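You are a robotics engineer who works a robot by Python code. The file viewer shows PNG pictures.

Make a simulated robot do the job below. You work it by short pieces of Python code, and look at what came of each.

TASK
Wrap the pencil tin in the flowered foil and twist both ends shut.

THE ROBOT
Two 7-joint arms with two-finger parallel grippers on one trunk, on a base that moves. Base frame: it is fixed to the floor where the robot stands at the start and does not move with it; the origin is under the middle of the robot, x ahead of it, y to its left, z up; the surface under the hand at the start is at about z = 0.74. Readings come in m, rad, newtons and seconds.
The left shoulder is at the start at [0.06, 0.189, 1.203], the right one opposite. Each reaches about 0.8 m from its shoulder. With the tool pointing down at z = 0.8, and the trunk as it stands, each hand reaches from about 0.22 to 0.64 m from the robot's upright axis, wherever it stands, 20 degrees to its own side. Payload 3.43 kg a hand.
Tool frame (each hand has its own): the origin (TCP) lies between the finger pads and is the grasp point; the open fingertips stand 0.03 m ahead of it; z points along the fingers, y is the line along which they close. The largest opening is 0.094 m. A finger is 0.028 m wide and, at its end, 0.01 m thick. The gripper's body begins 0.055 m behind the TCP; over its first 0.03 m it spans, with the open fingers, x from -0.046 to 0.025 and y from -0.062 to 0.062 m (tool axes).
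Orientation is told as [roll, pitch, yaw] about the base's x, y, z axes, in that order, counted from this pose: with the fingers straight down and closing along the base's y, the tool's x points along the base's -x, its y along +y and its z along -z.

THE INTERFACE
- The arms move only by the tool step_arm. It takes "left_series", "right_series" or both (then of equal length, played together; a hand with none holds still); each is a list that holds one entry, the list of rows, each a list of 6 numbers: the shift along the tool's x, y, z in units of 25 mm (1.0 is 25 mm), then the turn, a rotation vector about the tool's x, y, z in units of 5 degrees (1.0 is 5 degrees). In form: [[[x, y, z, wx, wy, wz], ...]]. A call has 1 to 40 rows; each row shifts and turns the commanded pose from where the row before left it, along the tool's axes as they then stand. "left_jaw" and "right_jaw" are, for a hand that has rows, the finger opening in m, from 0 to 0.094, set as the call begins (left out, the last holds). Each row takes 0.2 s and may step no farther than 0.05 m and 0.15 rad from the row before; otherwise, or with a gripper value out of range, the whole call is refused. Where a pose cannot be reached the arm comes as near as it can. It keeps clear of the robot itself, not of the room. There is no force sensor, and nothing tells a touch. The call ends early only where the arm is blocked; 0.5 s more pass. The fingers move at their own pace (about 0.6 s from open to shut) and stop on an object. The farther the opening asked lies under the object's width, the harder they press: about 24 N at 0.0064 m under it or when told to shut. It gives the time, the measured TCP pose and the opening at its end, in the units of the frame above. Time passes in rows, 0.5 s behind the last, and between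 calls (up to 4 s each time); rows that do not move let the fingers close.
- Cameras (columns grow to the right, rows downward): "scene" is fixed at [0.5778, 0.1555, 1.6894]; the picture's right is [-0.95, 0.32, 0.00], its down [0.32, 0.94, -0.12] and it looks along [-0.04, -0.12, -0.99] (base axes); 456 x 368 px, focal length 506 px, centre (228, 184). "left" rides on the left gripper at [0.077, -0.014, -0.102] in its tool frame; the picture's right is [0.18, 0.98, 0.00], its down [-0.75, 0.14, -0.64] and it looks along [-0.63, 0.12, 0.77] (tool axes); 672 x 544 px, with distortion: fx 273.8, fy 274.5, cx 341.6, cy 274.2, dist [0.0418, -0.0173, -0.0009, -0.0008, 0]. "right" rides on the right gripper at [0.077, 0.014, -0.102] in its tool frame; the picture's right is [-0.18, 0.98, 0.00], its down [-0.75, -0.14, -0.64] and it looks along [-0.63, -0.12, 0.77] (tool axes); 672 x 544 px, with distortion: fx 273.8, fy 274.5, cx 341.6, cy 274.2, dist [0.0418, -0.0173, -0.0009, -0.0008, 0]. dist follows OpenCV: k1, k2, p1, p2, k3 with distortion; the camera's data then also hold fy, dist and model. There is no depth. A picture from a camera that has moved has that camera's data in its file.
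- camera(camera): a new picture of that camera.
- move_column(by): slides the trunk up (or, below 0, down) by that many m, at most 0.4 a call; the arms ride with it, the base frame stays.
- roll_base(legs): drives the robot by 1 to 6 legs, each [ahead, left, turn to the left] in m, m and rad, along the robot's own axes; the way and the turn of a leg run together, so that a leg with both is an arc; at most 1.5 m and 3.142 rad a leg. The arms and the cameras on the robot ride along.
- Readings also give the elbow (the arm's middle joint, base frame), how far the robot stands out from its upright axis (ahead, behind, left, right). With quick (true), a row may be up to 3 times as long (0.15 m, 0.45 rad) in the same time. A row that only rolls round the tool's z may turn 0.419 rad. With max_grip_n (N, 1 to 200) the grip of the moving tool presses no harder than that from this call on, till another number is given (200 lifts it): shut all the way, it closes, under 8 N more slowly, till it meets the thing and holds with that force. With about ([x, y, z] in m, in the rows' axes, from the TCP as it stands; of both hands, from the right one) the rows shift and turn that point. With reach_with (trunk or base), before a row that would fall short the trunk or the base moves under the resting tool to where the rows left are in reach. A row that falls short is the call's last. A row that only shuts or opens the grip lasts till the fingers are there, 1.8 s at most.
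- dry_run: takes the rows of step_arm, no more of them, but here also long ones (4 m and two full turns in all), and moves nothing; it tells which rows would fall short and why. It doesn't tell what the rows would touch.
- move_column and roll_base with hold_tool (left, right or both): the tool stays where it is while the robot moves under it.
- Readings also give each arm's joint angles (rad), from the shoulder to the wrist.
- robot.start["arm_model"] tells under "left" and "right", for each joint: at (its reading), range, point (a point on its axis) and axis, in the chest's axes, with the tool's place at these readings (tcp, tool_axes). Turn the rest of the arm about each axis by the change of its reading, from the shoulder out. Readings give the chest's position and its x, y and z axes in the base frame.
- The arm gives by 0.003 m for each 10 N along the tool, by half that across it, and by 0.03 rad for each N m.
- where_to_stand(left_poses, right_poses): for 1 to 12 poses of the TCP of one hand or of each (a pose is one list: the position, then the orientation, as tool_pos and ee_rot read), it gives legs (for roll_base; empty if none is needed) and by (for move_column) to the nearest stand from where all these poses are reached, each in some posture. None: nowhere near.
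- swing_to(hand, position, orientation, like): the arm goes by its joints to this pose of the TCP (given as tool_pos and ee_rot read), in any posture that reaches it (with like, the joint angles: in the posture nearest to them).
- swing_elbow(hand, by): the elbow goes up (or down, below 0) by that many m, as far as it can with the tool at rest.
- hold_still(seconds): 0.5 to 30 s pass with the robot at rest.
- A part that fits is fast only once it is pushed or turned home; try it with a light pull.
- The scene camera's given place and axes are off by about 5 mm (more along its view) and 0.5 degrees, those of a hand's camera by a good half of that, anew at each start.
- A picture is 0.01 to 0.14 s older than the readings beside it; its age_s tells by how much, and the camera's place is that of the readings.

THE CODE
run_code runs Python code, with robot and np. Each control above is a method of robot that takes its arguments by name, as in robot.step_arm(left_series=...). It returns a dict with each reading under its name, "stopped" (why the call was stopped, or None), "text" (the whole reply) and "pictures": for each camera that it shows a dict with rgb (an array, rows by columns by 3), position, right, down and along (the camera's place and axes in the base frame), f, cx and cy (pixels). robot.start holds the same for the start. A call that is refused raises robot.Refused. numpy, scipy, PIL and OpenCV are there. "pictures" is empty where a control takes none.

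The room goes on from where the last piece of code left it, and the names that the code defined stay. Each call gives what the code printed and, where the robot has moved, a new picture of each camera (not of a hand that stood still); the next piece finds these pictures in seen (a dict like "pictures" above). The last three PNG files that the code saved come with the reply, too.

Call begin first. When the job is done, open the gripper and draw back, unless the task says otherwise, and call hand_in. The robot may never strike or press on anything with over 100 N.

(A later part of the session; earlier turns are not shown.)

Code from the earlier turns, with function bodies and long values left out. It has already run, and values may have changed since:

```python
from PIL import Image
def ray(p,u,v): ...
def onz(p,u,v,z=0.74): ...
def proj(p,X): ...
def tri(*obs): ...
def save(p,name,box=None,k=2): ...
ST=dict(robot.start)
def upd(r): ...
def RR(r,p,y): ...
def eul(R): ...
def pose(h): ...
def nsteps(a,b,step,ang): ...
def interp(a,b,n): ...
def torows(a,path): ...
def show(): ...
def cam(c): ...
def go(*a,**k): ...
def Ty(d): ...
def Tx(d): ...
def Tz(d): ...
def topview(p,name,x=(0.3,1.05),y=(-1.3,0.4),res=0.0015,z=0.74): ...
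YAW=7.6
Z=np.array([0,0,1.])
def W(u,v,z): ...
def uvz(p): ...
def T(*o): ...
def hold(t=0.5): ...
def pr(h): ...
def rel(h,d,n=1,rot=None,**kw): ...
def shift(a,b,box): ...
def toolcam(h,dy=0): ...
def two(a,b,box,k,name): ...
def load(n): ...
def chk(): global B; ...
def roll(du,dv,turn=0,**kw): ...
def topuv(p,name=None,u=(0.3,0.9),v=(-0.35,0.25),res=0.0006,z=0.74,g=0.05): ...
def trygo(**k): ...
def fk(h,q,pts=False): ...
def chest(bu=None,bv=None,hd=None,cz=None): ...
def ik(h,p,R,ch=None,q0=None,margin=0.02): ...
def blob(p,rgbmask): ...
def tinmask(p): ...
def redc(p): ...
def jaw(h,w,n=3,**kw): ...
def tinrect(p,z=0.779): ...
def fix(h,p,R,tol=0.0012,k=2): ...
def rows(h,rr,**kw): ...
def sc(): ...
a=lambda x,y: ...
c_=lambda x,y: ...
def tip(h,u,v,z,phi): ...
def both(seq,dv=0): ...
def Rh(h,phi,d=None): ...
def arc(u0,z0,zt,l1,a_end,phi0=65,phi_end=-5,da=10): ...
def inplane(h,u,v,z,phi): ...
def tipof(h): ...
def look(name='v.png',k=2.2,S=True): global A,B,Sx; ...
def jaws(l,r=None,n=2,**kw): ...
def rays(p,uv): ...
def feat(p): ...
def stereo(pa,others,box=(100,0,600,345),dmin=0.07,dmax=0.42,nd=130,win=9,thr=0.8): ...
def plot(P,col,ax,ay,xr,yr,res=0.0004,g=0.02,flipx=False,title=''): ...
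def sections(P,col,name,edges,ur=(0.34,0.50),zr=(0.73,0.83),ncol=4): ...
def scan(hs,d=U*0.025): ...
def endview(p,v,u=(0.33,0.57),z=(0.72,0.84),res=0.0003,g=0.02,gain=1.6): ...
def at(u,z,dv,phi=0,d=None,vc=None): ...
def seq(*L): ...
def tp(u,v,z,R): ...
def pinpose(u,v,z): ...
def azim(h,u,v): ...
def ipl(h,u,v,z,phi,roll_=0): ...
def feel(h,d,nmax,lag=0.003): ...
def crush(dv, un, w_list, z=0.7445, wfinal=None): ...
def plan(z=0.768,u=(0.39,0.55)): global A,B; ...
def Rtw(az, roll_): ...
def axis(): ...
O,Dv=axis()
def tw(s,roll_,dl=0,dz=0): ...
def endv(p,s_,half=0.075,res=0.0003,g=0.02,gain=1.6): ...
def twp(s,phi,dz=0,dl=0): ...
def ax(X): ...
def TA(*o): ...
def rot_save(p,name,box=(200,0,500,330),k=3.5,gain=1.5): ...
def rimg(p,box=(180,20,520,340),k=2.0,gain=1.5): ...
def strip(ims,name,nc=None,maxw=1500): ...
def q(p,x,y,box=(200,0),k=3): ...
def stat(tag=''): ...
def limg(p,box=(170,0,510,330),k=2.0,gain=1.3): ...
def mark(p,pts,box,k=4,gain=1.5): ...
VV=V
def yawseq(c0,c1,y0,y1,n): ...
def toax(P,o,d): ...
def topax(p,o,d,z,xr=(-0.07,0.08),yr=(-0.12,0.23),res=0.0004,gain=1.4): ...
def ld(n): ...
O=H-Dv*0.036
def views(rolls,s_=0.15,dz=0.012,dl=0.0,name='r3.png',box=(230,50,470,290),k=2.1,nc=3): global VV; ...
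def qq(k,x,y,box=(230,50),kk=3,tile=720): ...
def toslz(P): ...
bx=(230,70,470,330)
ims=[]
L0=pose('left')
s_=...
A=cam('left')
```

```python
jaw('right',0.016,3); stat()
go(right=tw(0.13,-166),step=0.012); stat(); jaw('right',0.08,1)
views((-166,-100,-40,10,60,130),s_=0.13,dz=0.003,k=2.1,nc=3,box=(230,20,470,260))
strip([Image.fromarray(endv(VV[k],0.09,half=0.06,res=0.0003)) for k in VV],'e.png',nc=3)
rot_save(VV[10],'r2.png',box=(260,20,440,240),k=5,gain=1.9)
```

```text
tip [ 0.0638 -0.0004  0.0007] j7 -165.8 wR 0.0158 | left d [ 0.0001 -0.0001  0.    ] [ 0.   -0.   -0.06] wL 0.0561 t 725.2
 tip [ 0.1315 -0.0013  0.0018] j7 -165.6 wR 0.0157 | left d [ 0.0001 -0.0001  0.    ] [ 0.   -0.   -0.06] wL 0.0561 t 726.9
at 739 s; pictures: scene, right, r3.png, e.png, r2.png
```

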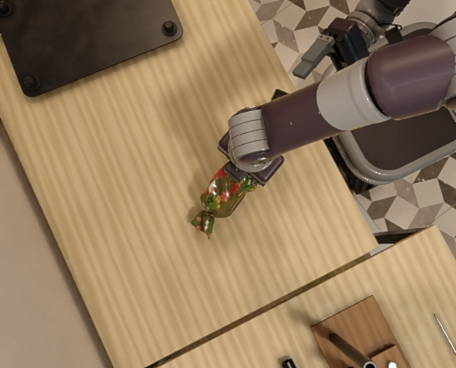

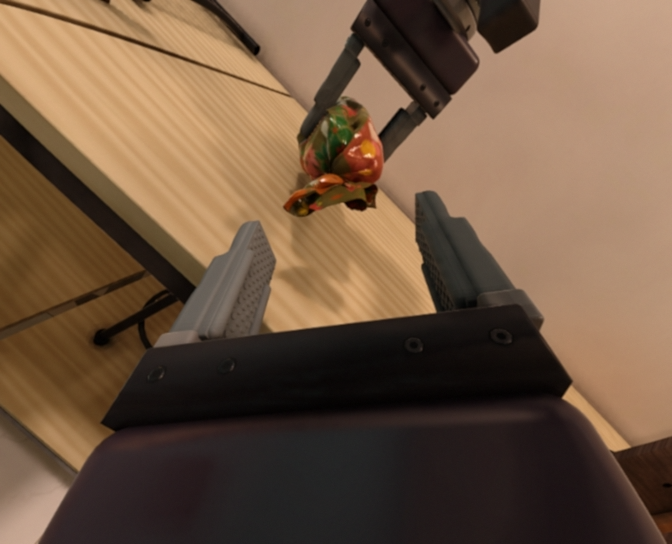

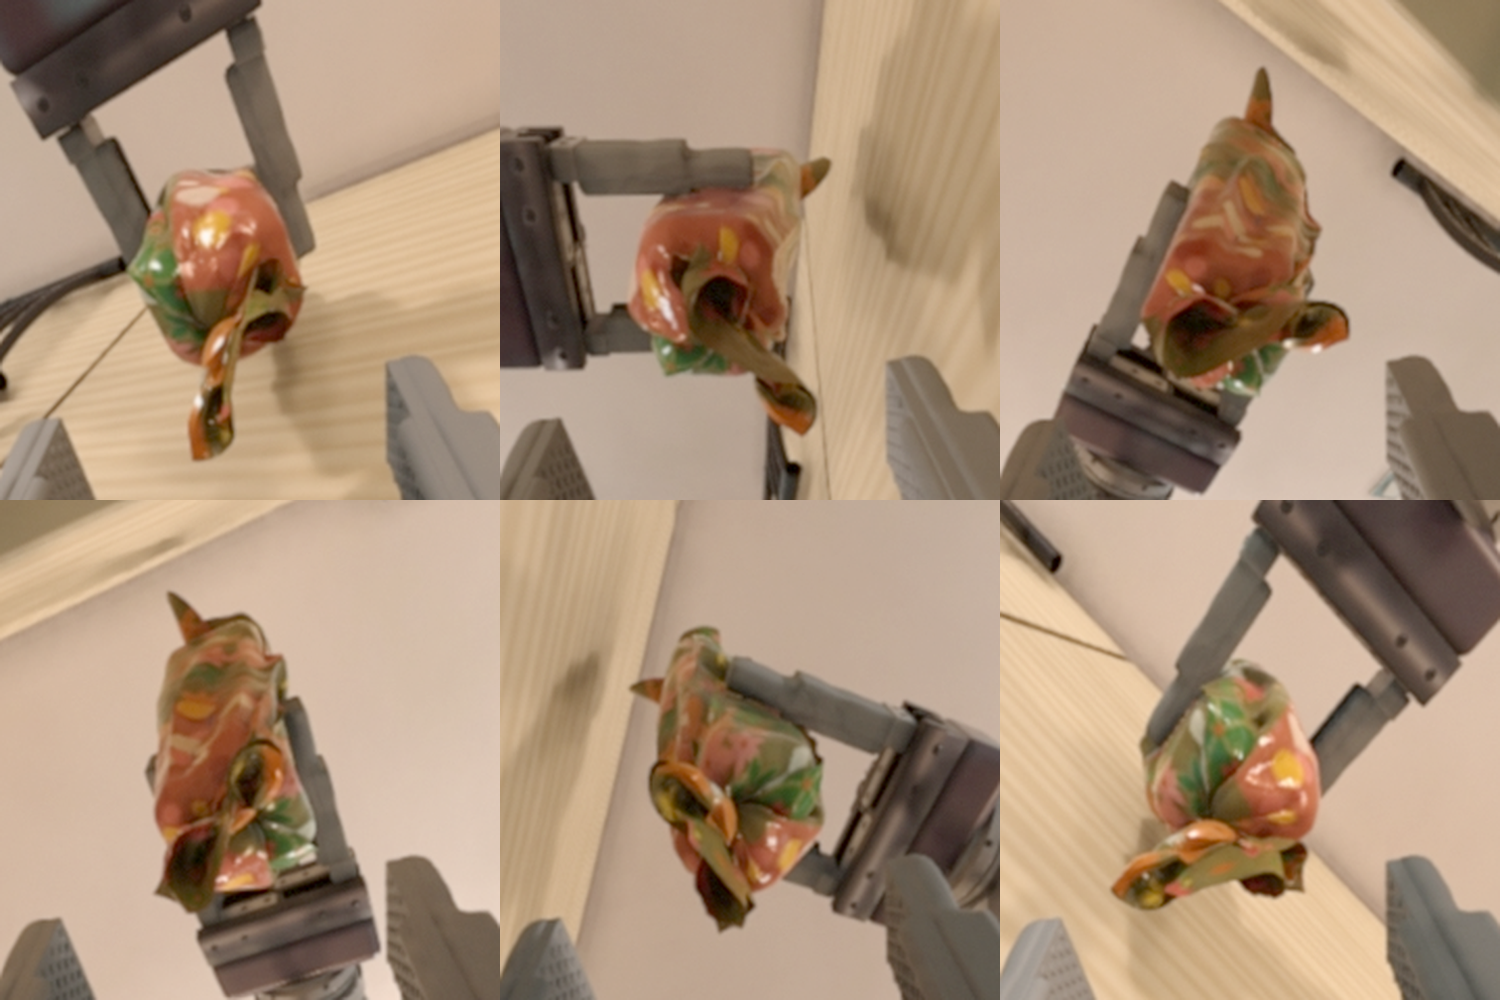

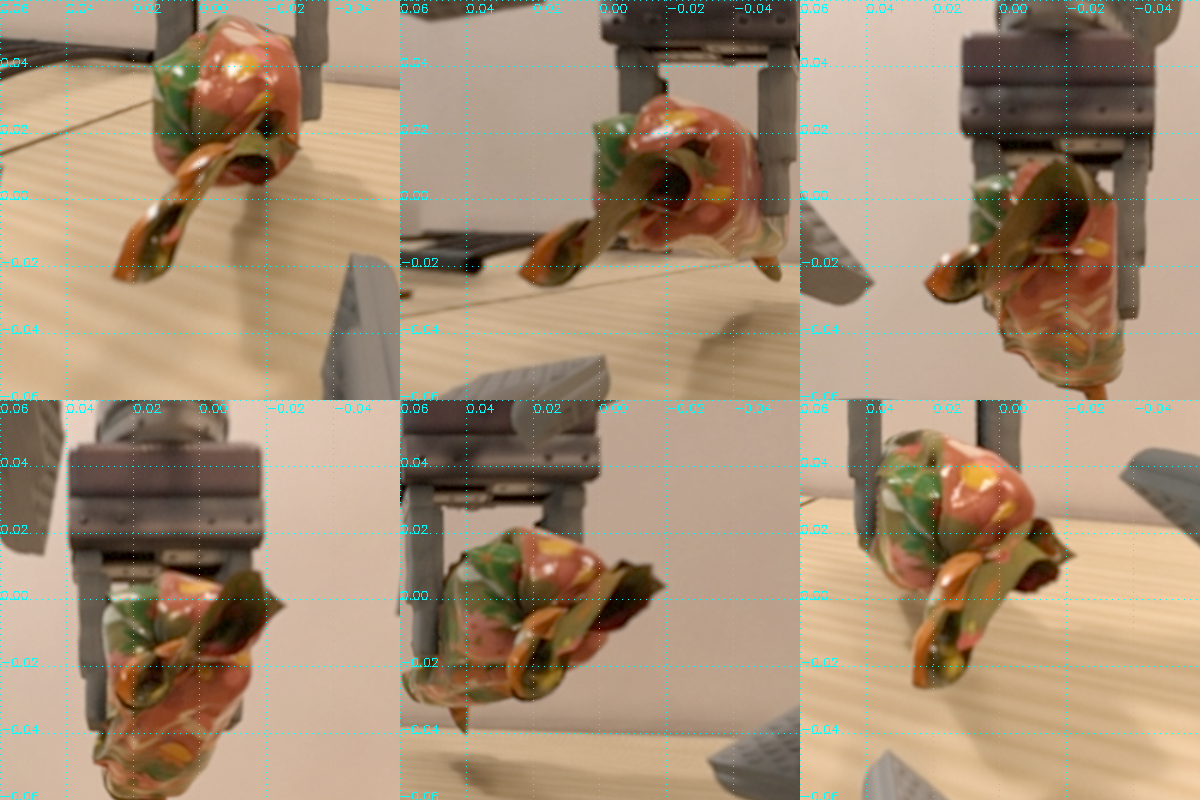

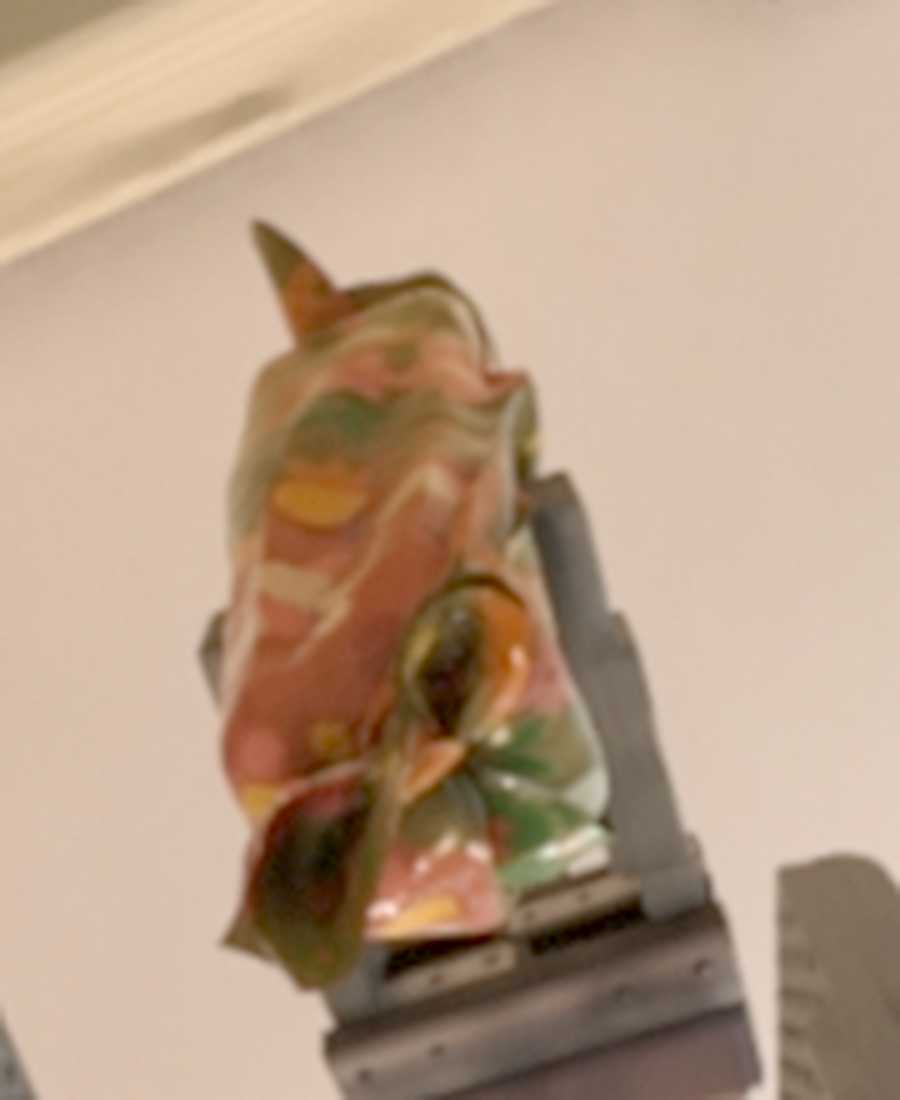

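```python
go(right=tw(0.165,130,dz=0.005,dl=-0.005),step=0.015)
cH=uvz(O+Dv*0.05); cH[2]=tipof('left')[2]
dzH=O[2]-tipof('left')[2]
ok=trygo(left=yawseq(tipof('left'),cH,24,-156,6),ang=0.11)
fix('left',*tp(*cH,RR(0,0,YAW-156))); pr('left'); print(np.degrees(ST['left_joint angles']).round(0))
p,R=pose('left'); H=p+0.03*R[:,2]+Z*dzH
O=H-Dv*0.06; print('O',uvz(O))
B=cam('right'); rot_save(B,'r2.png',box=(220,60,460,300),k=4)
```

```text
every row is in reach
left uvz [ 0.5109 -0.031   0.8386] rpy [  -0.1   -0.2 -148.2] w 0.0561
[ -15.   85.    7.   39.   -0.   49. -141.]
O [ 0.456  -0.0555  0.8185]
at 746 s; pictures: scene, right, left, r2.png
```

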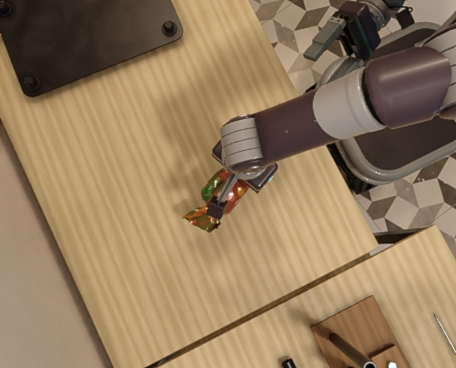

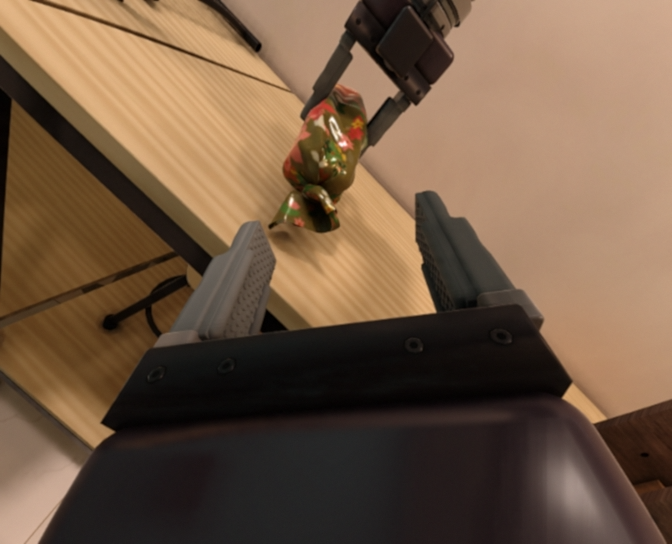

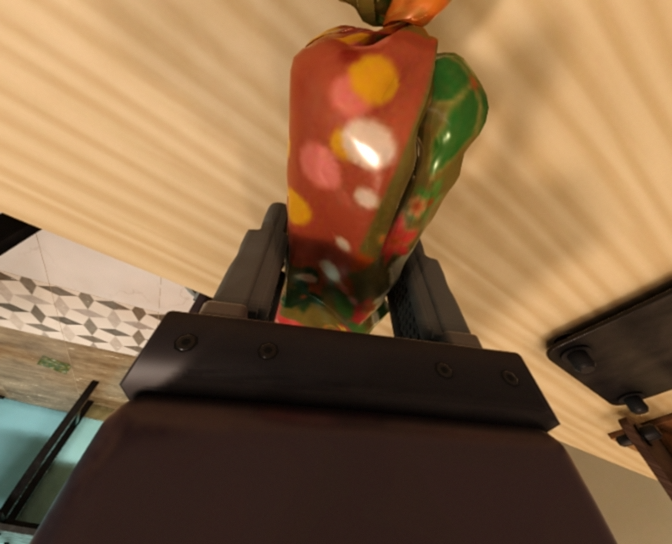

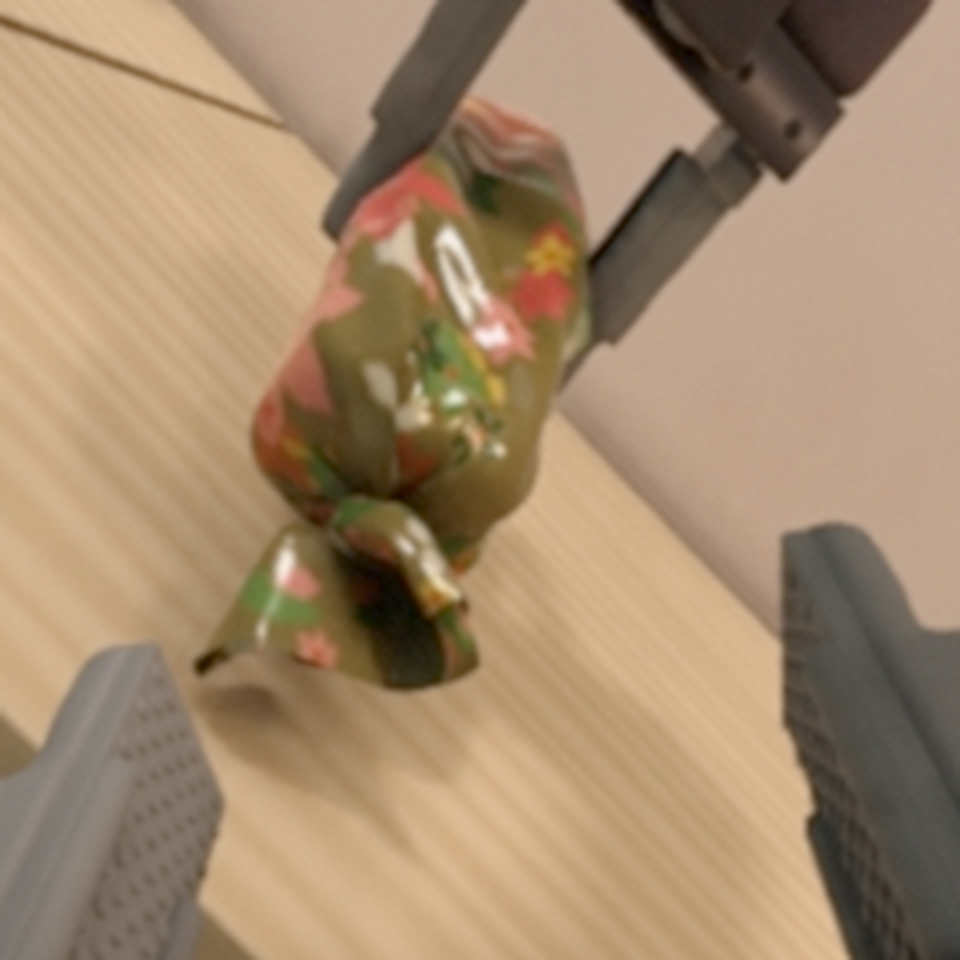

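```python
views((165,110,50,-50,-110,-160),s_=0.15,dz=-0.0,k=2.1,nc=3,box=(220,40,460,280))
strip([Image.fromarray(endv(VV[k],0.09,half=0.08,res=0.0004)) for k in VV],'e.png',nc=3)
```

```text
at 759 s; pictures: scene, right, r3.png, e.png
```

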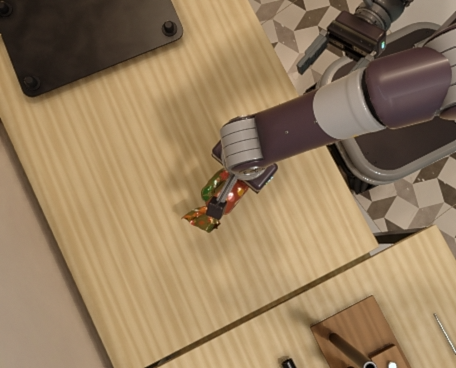

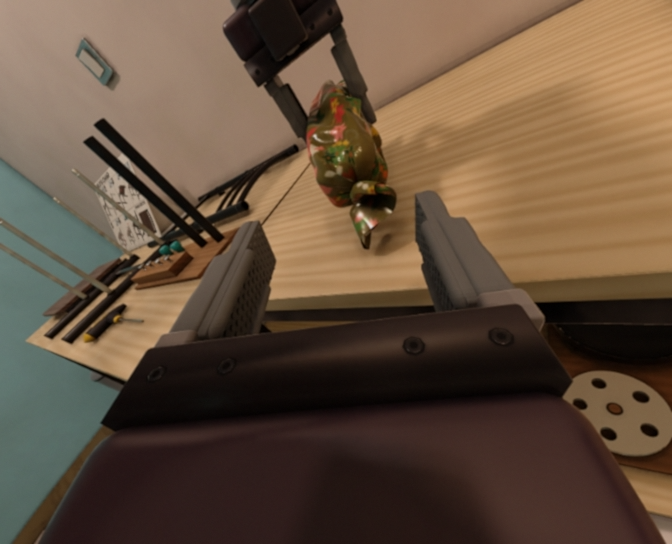

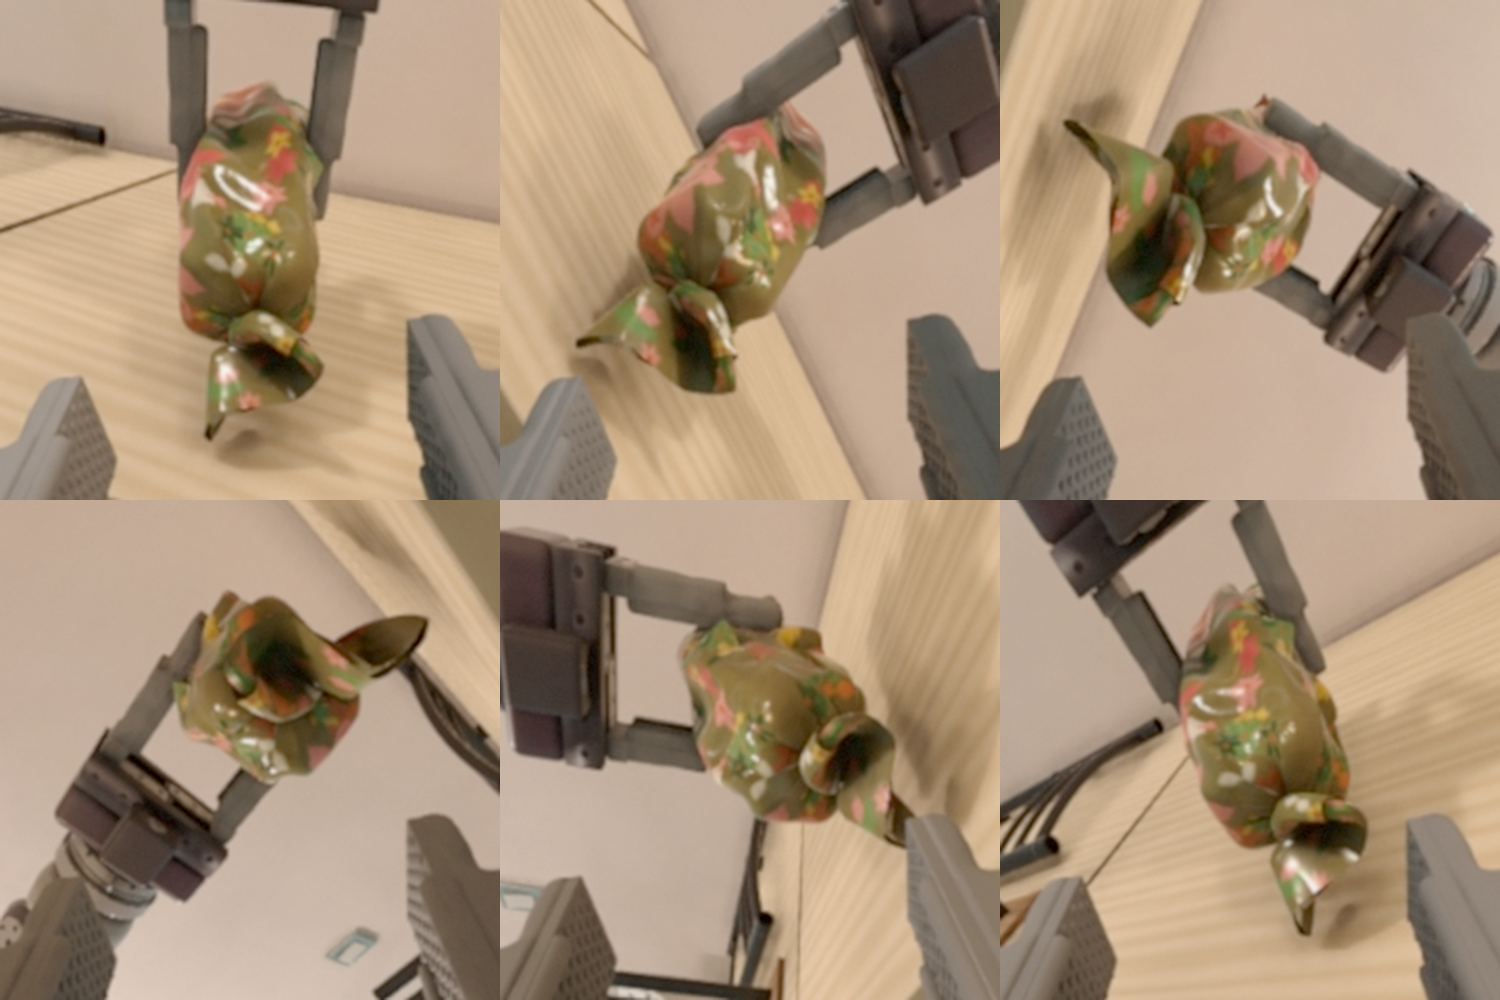

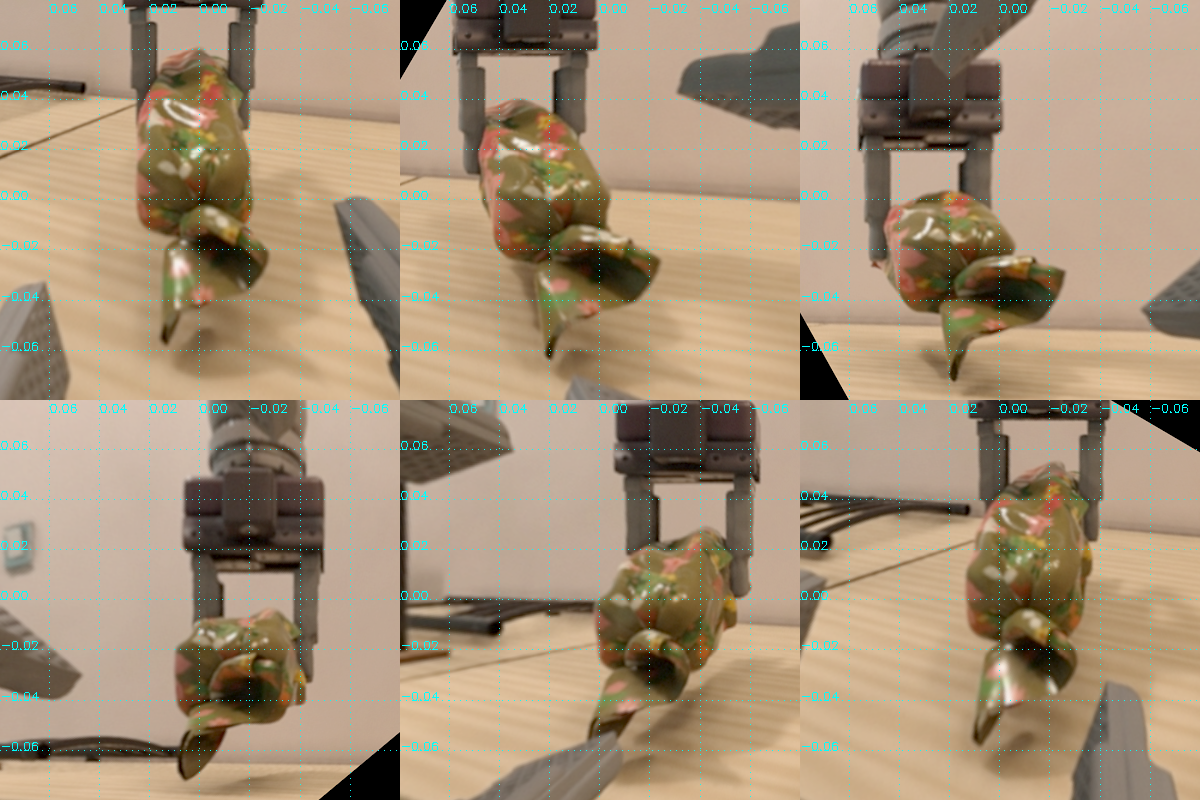

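```python
t=tipof('left'); z0=t[2]
trygo(left=tp(t[0],t[1],t[2]+0.032,RR(0,0,YAW-156)),step=0.01); pr('left')
views((-160,-110,-50),s_=0.14,dz=0.0,k=3,nc=3,box=(240,40,460,260))
for k in VV: pass
strip([rimg(VV[r_],box=(270,70,430,230),k=4.5,gain=1.7) for r_ in (-160,-50)],'r3.png')
strip([Image.fromarray(endv(VV[k],0.08,half=0.06,res=0.0003)) for k in VV],'e.png',nc=3)
```

```text
every row is in reach
left uvz [ 0.5101 -0.0318  0.8712] rpy [   0.1    0.  -148.1] w 0.0561
  off right [-0.0006  0.0014 -0.003 ] 0.3
at 764 s; pictures: scene, right, left, r3.png, e.png
```

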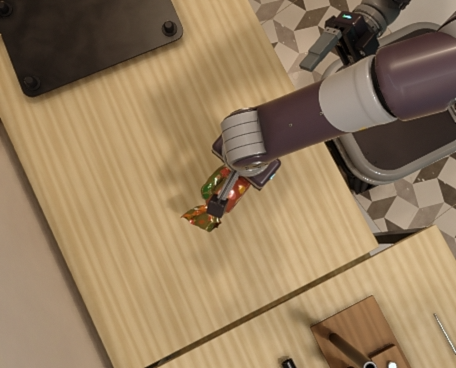

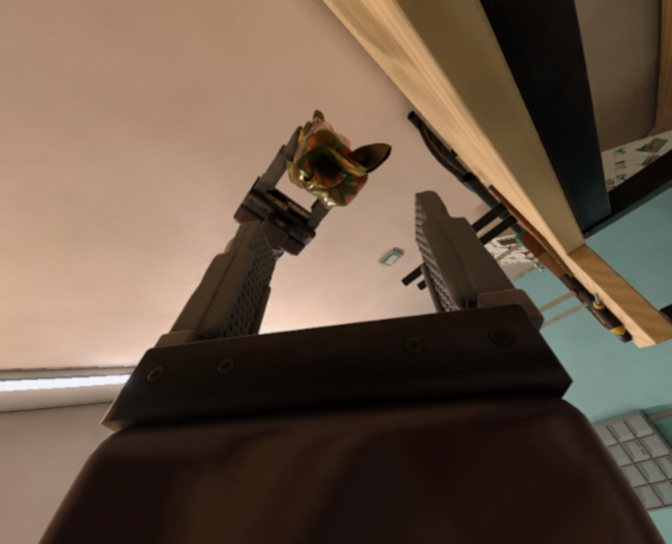

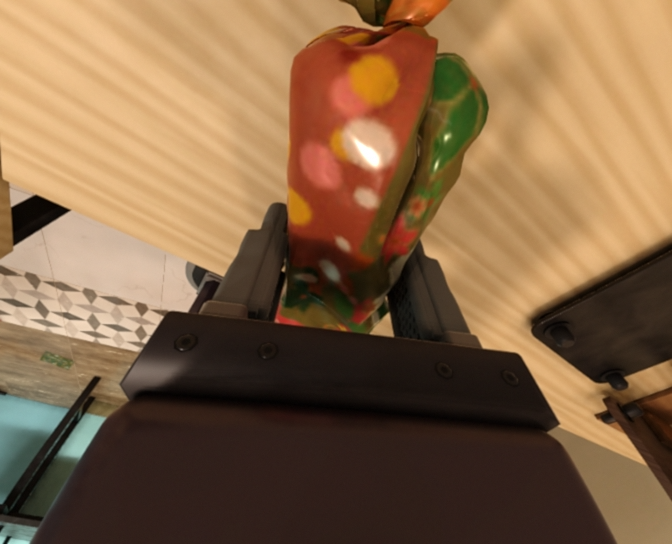

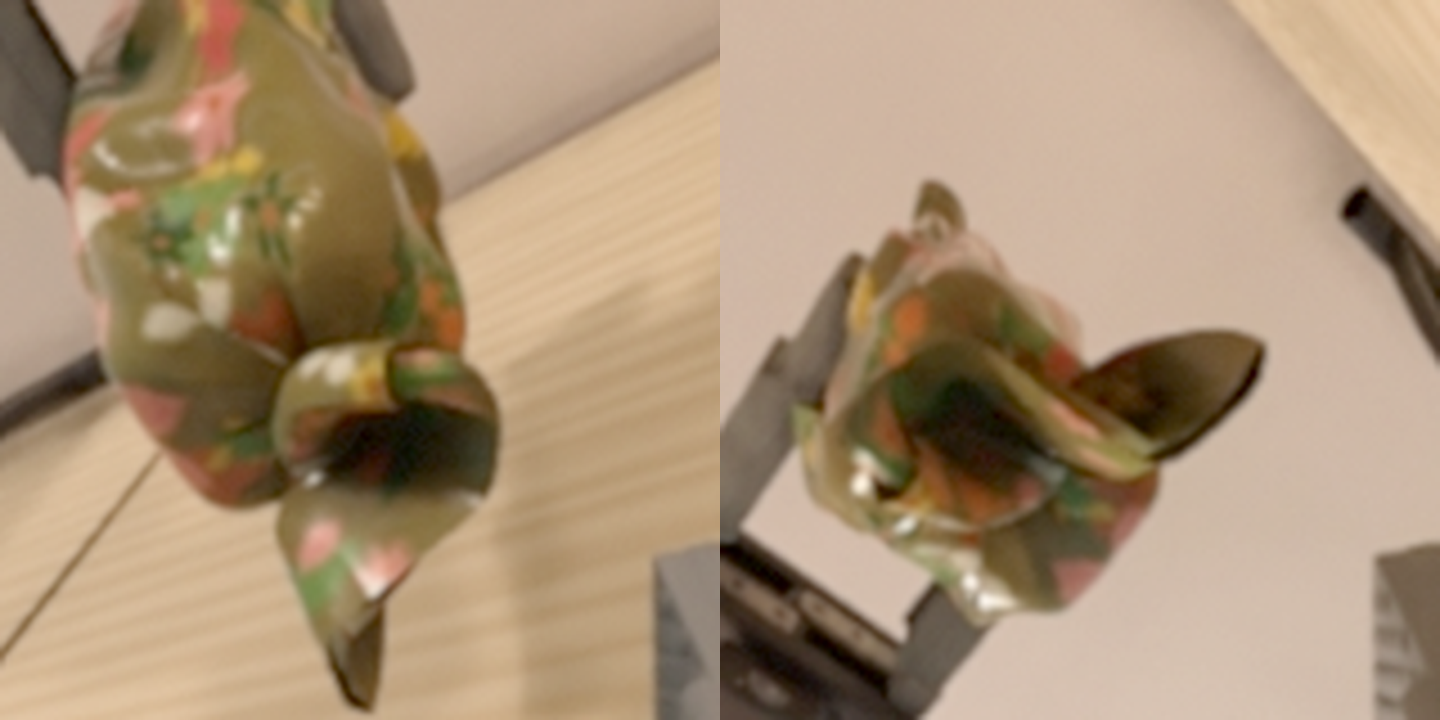

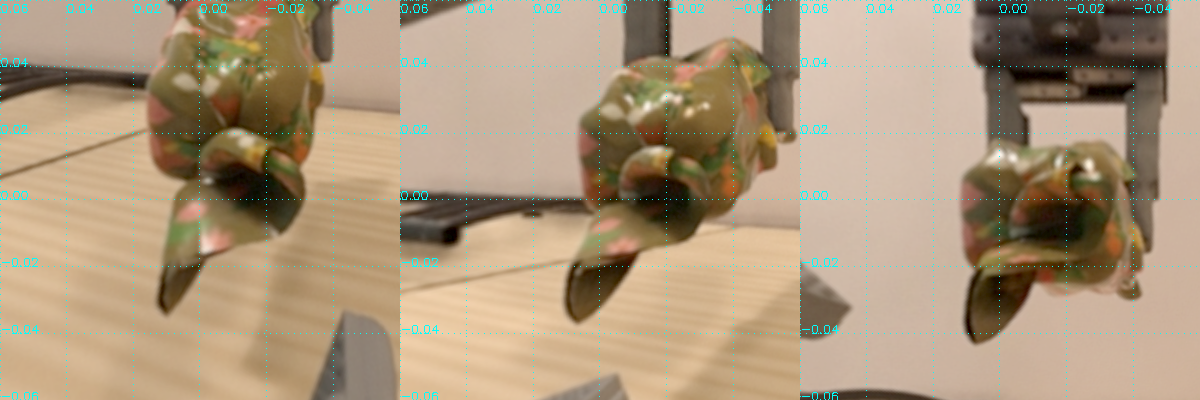

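```python
f=lambda k,x,y: (VV[k],270+(x%720)/4.5,70+y/4.5)
print('low tip',TA(f(-160,365,710),f(-50,1260,345)))
print('yellow rim',TA(f(-160,390,375),f(-50,885,490)))
print('rim bend',TA(f(-160,345,645),f(-50,1165,455)))
print('pink on fan',TA(f(-160,385,560),f(-50,1065,415)))
print('orange on shoulder',TA(f(-160,445,320),f(-50,905,320)))
print('pink on shoulder',TA(f(-160,150,405),f(-50,1080,578)))
for s_ in (0.045,0.055,0.065):
    pass
strip([Image.fromarray(endv(VV[k],0.05,half=0.06,res=0.0003)) for k in VV],'e.png',nc=3)
```

```text
low tip (array([ 0.0659,  0.0132, -0.0412]), [0.0012, 0.0012])
yellow rim (array([ 0.0744, -0.0206,  0.0113]), [0.0014, 0.0014])
rim bend (array([ 0.0785,  0.008 , -0.0222]), [0.0001, 0.0001])
pink on fan (array([ 0.071 , -0.0051, -0.0152]), [0.0011, 0.0011])
orange on shoulder (array([ 0.0263, -0.0287,  0.0012]), [0.0011, 0.0011])
pink on shoulder (array([0.0306, 0.0263, 0.0175]), [0.0004, 0.0004])
at 764 s; pictures: e.png
```

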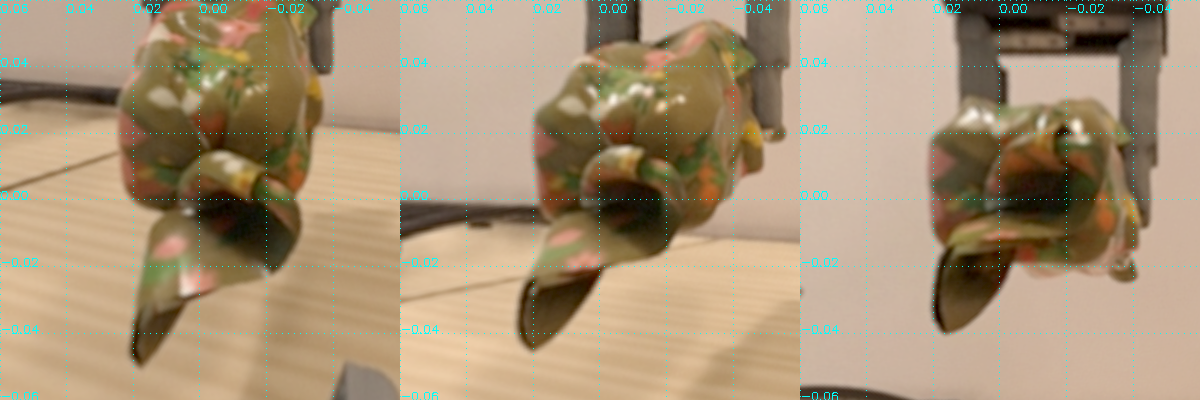

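```python
go(right=tw(0.12,-138,dz=-0.005,dl=-0.005),n=12); jaw('right',0.06,1)
ims=[]
go(right=tw(0.056,-138,dz=-0.005,dl=-0.005),step=0.011); ims.append(rimg(cam('right'),bx))
L0=pose('left')
jaw('right',0.02,2); jaw('right',0.0,3); stat(); ims.append(rimg(cam('right'),bx))
s_=0.056
for ro,dz,dl in ((-100,-0.002,-0.003),(-60,0,-0.001),(-20,0.0,0),(20,0.0,0)):
    go(right=tw(s_,ro,dz=dz,dl=dl),n=5); stat('s %.4f'%s_); ims.append(rimg(cam('right'),bx))
    d=(ax(pose('left')[0])-ax(L0[0]))[0]
    s_-=0.0006+(0.0015 if d>0.0006 else 0)
strip(ims,'r3.png',nc=3)
```

```text
off right [-0.0005  0.0022  0.0021] 0.5
 tip [ 0.0542 -0.0045 -0.0068] j7 -137.5 wR 0.0023 | left d [ 0.      0.     -0.0001] [ 0.03 -0.05  0.  ] wL 0.0561 t 776.8
s 0.0560 tip [ 0.0574 -0.0027 -0.0019] j7 -100.1 wR 0.0023 | left d [0.     0.0001 0.    ] [0. 0. 0.] wL 0.0561 t 778.2
s 0.0554 tip [ 0.0538 -0.0018 -0.0012] j7 -59.8 wR 0.0023 | left d [-0.0003  0.0006 -0.0005] [0. 0. 0.] wL 0.0561 t 779.6
s 0.0548 tip [ 0.0561 -0.0003  0.0023] j7 -20.2 wR 0.0023 | left d [-0.0001  0.0007 -0.0005] [0. 0. 0.] wL 0.0561 t 781.1
s 0.0542 tip [ 0.0546  0.0013 -0.0007] j7 20.1 wR 0.0023 | left d [-0.0002  0.0006 -0.0007] [ 0.03 -0.05  0.  ] wL 0.0561 t 782.5
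at 782 s; pictures: scene, right, r3.png
```

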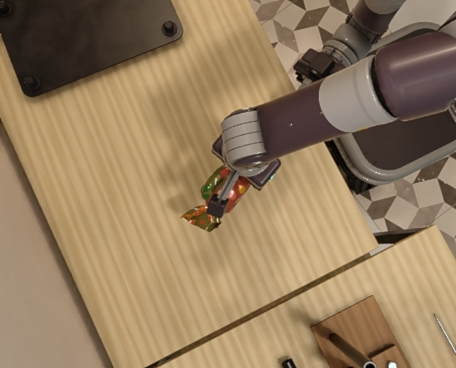

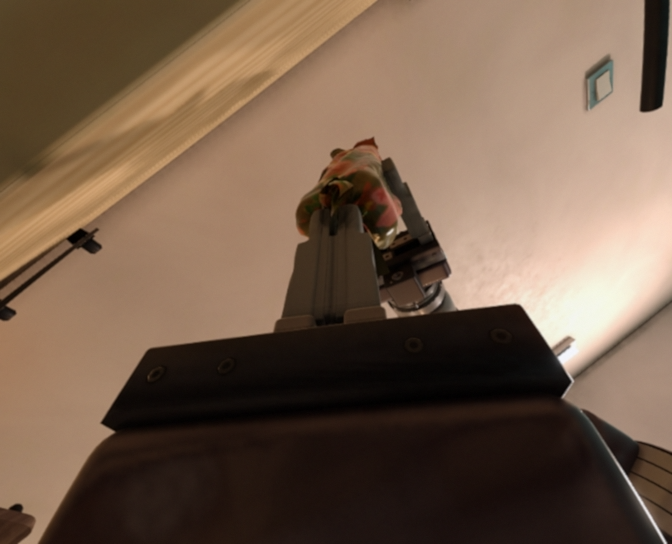

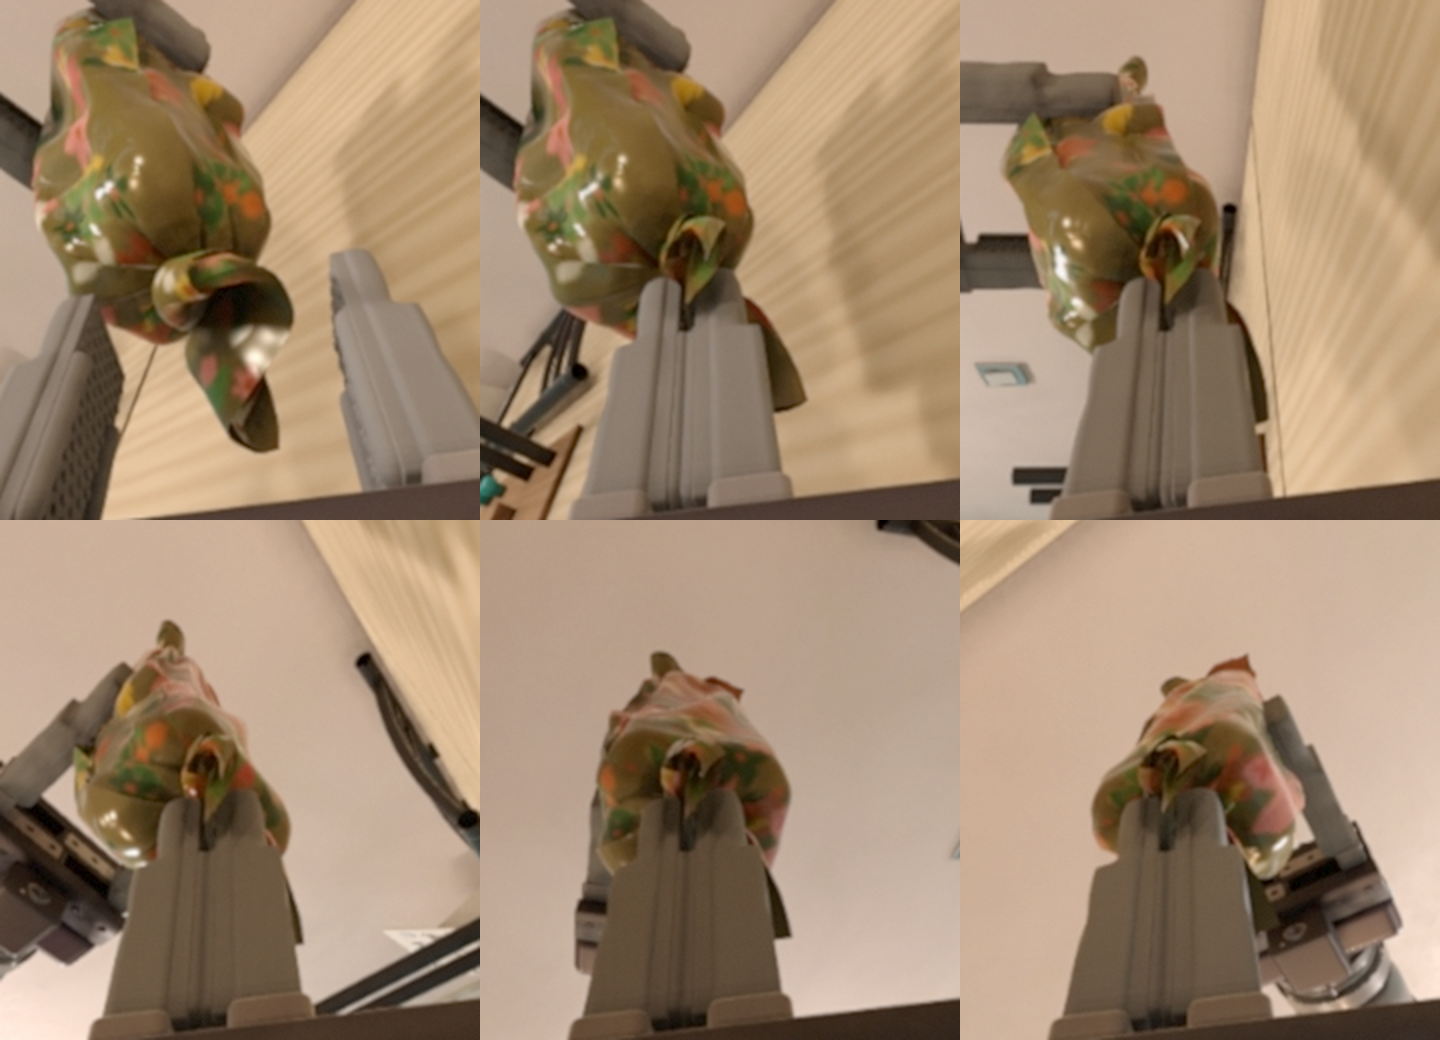

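```python
for ro in (55,90,122):
    go(right=tw(s_,ro,dz=0.0,dl=0.0),n=5); stat('s %.4f'%s_)
    d=(ax(pose('left')[0])-ax(L0[0]))[0]
    s_-=0.0004+(0.0015 if d>0.0006 else 0)
jaw('right',0.015,3)
go(right=tw(0.12,122),step=0.012); jaw('right',0.08,1)
views((165,110,40,-50,-110,-160),s_=0.12,dz=0.005,k=2.1,nc=3,box=(220,30,460,270))
strip([Image.fromarray(endv(VV[k],0.07,half=0.06,res=0.0003)) for k in VV],'e.png',nc=3)
```

```text
s 0.0536 tip [0.0534 0.0004 0.0001] j7 54.7 wR 0.0023 | left d [-0.0005  0.0001 -0.0009] [ 0.  -0.  -0.4] wL 0.0561 t 783.8
s 0.0532 tip [ 0.0524 -0.0009  0.0007] j7 90.6 wR 0.0022 | left d [-0.0005  0.0001 -0.0007] [ 0.  -0.  -0.4] wL 0.0561 t 785.2
s 0.0528 tip [ 0.0529 -0.0004 -0.0006] j7 121.6 wR 0.0022 | left d [-0.0005  0.0002 -0.0008] [ 0.05  0.03 -0.52] wL 0.0561 t 786.6
at 803 s; pictures: scene, right, r3.png, e.png
```

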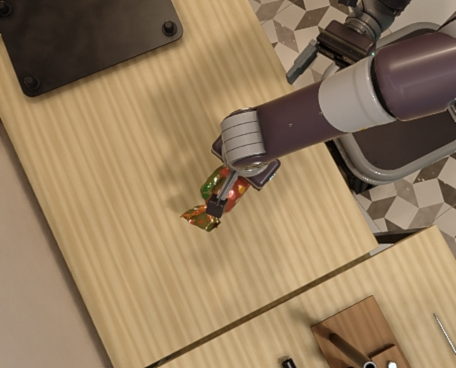

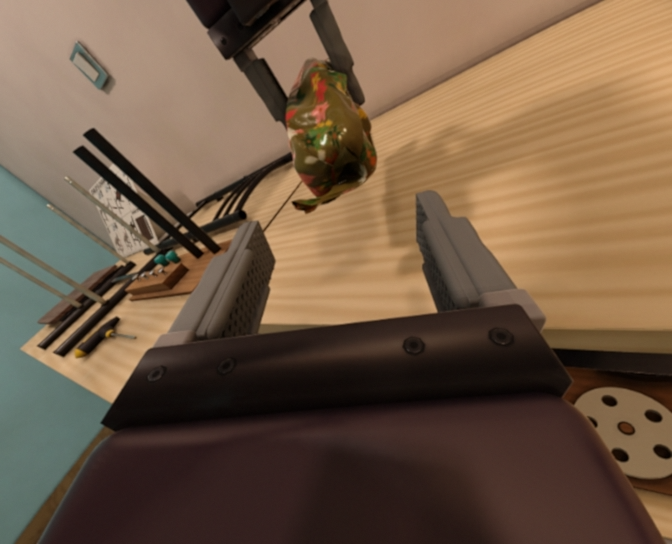

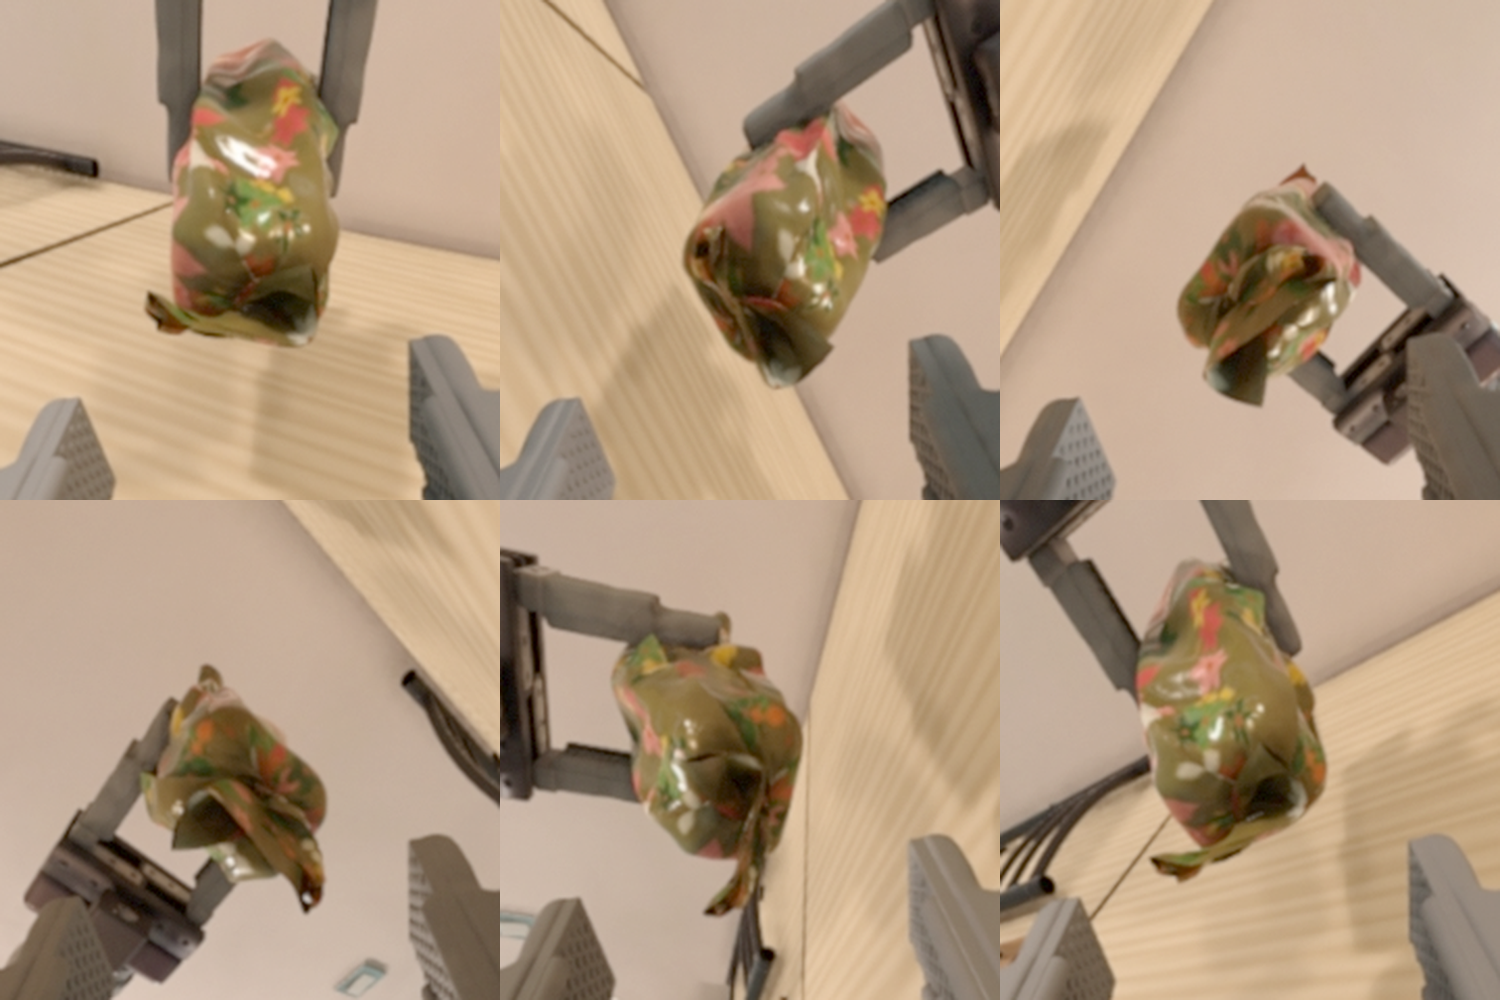

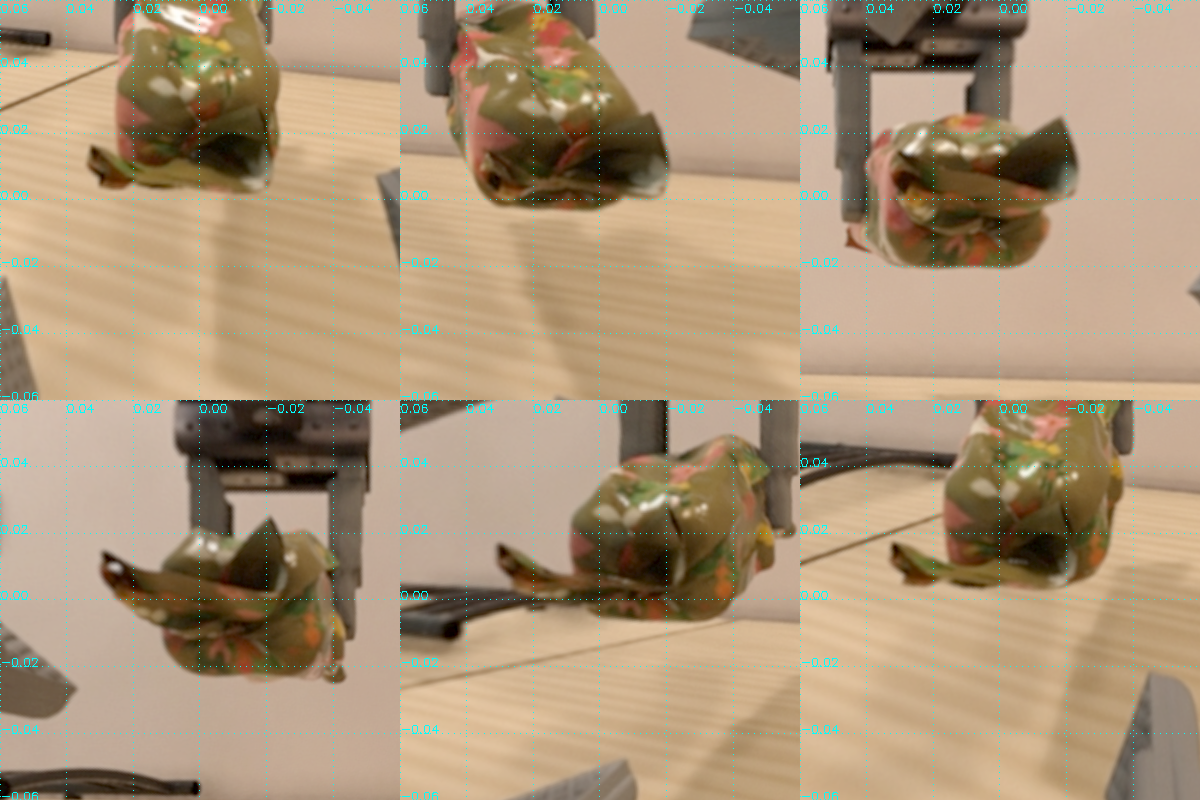

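```python
go(right=tw(0.16,-90,dz=0.005,dl=-0.02),n=10)
t=tipof('left')
ok=trygo(left=yawseq(t,(0.505,-0.03,0.835),-156,0,5),ang=0.11)
ok=ok and trygo(left=yawseq(tipof('left'),(0.48,-0.03,0.82),0,90,3),ang=0.11)
pr('left'); print(np.degrees(ST['left_joint angles']).round(0))
B=cam('right'); rot_save(B,'r2.png',box=(200,0,520,340),k=3.2)
```

```text
every row is in reach
every row is in reach
left uvz [ 0.4815 -0.0292  0.8491] rpy [ 0.1 -0.1 97.6] w 0.0561
[-15.  76.  15.  49.  -0.  40. 105.]
at 814 s; pictures: scene, right, left, r2.png
```

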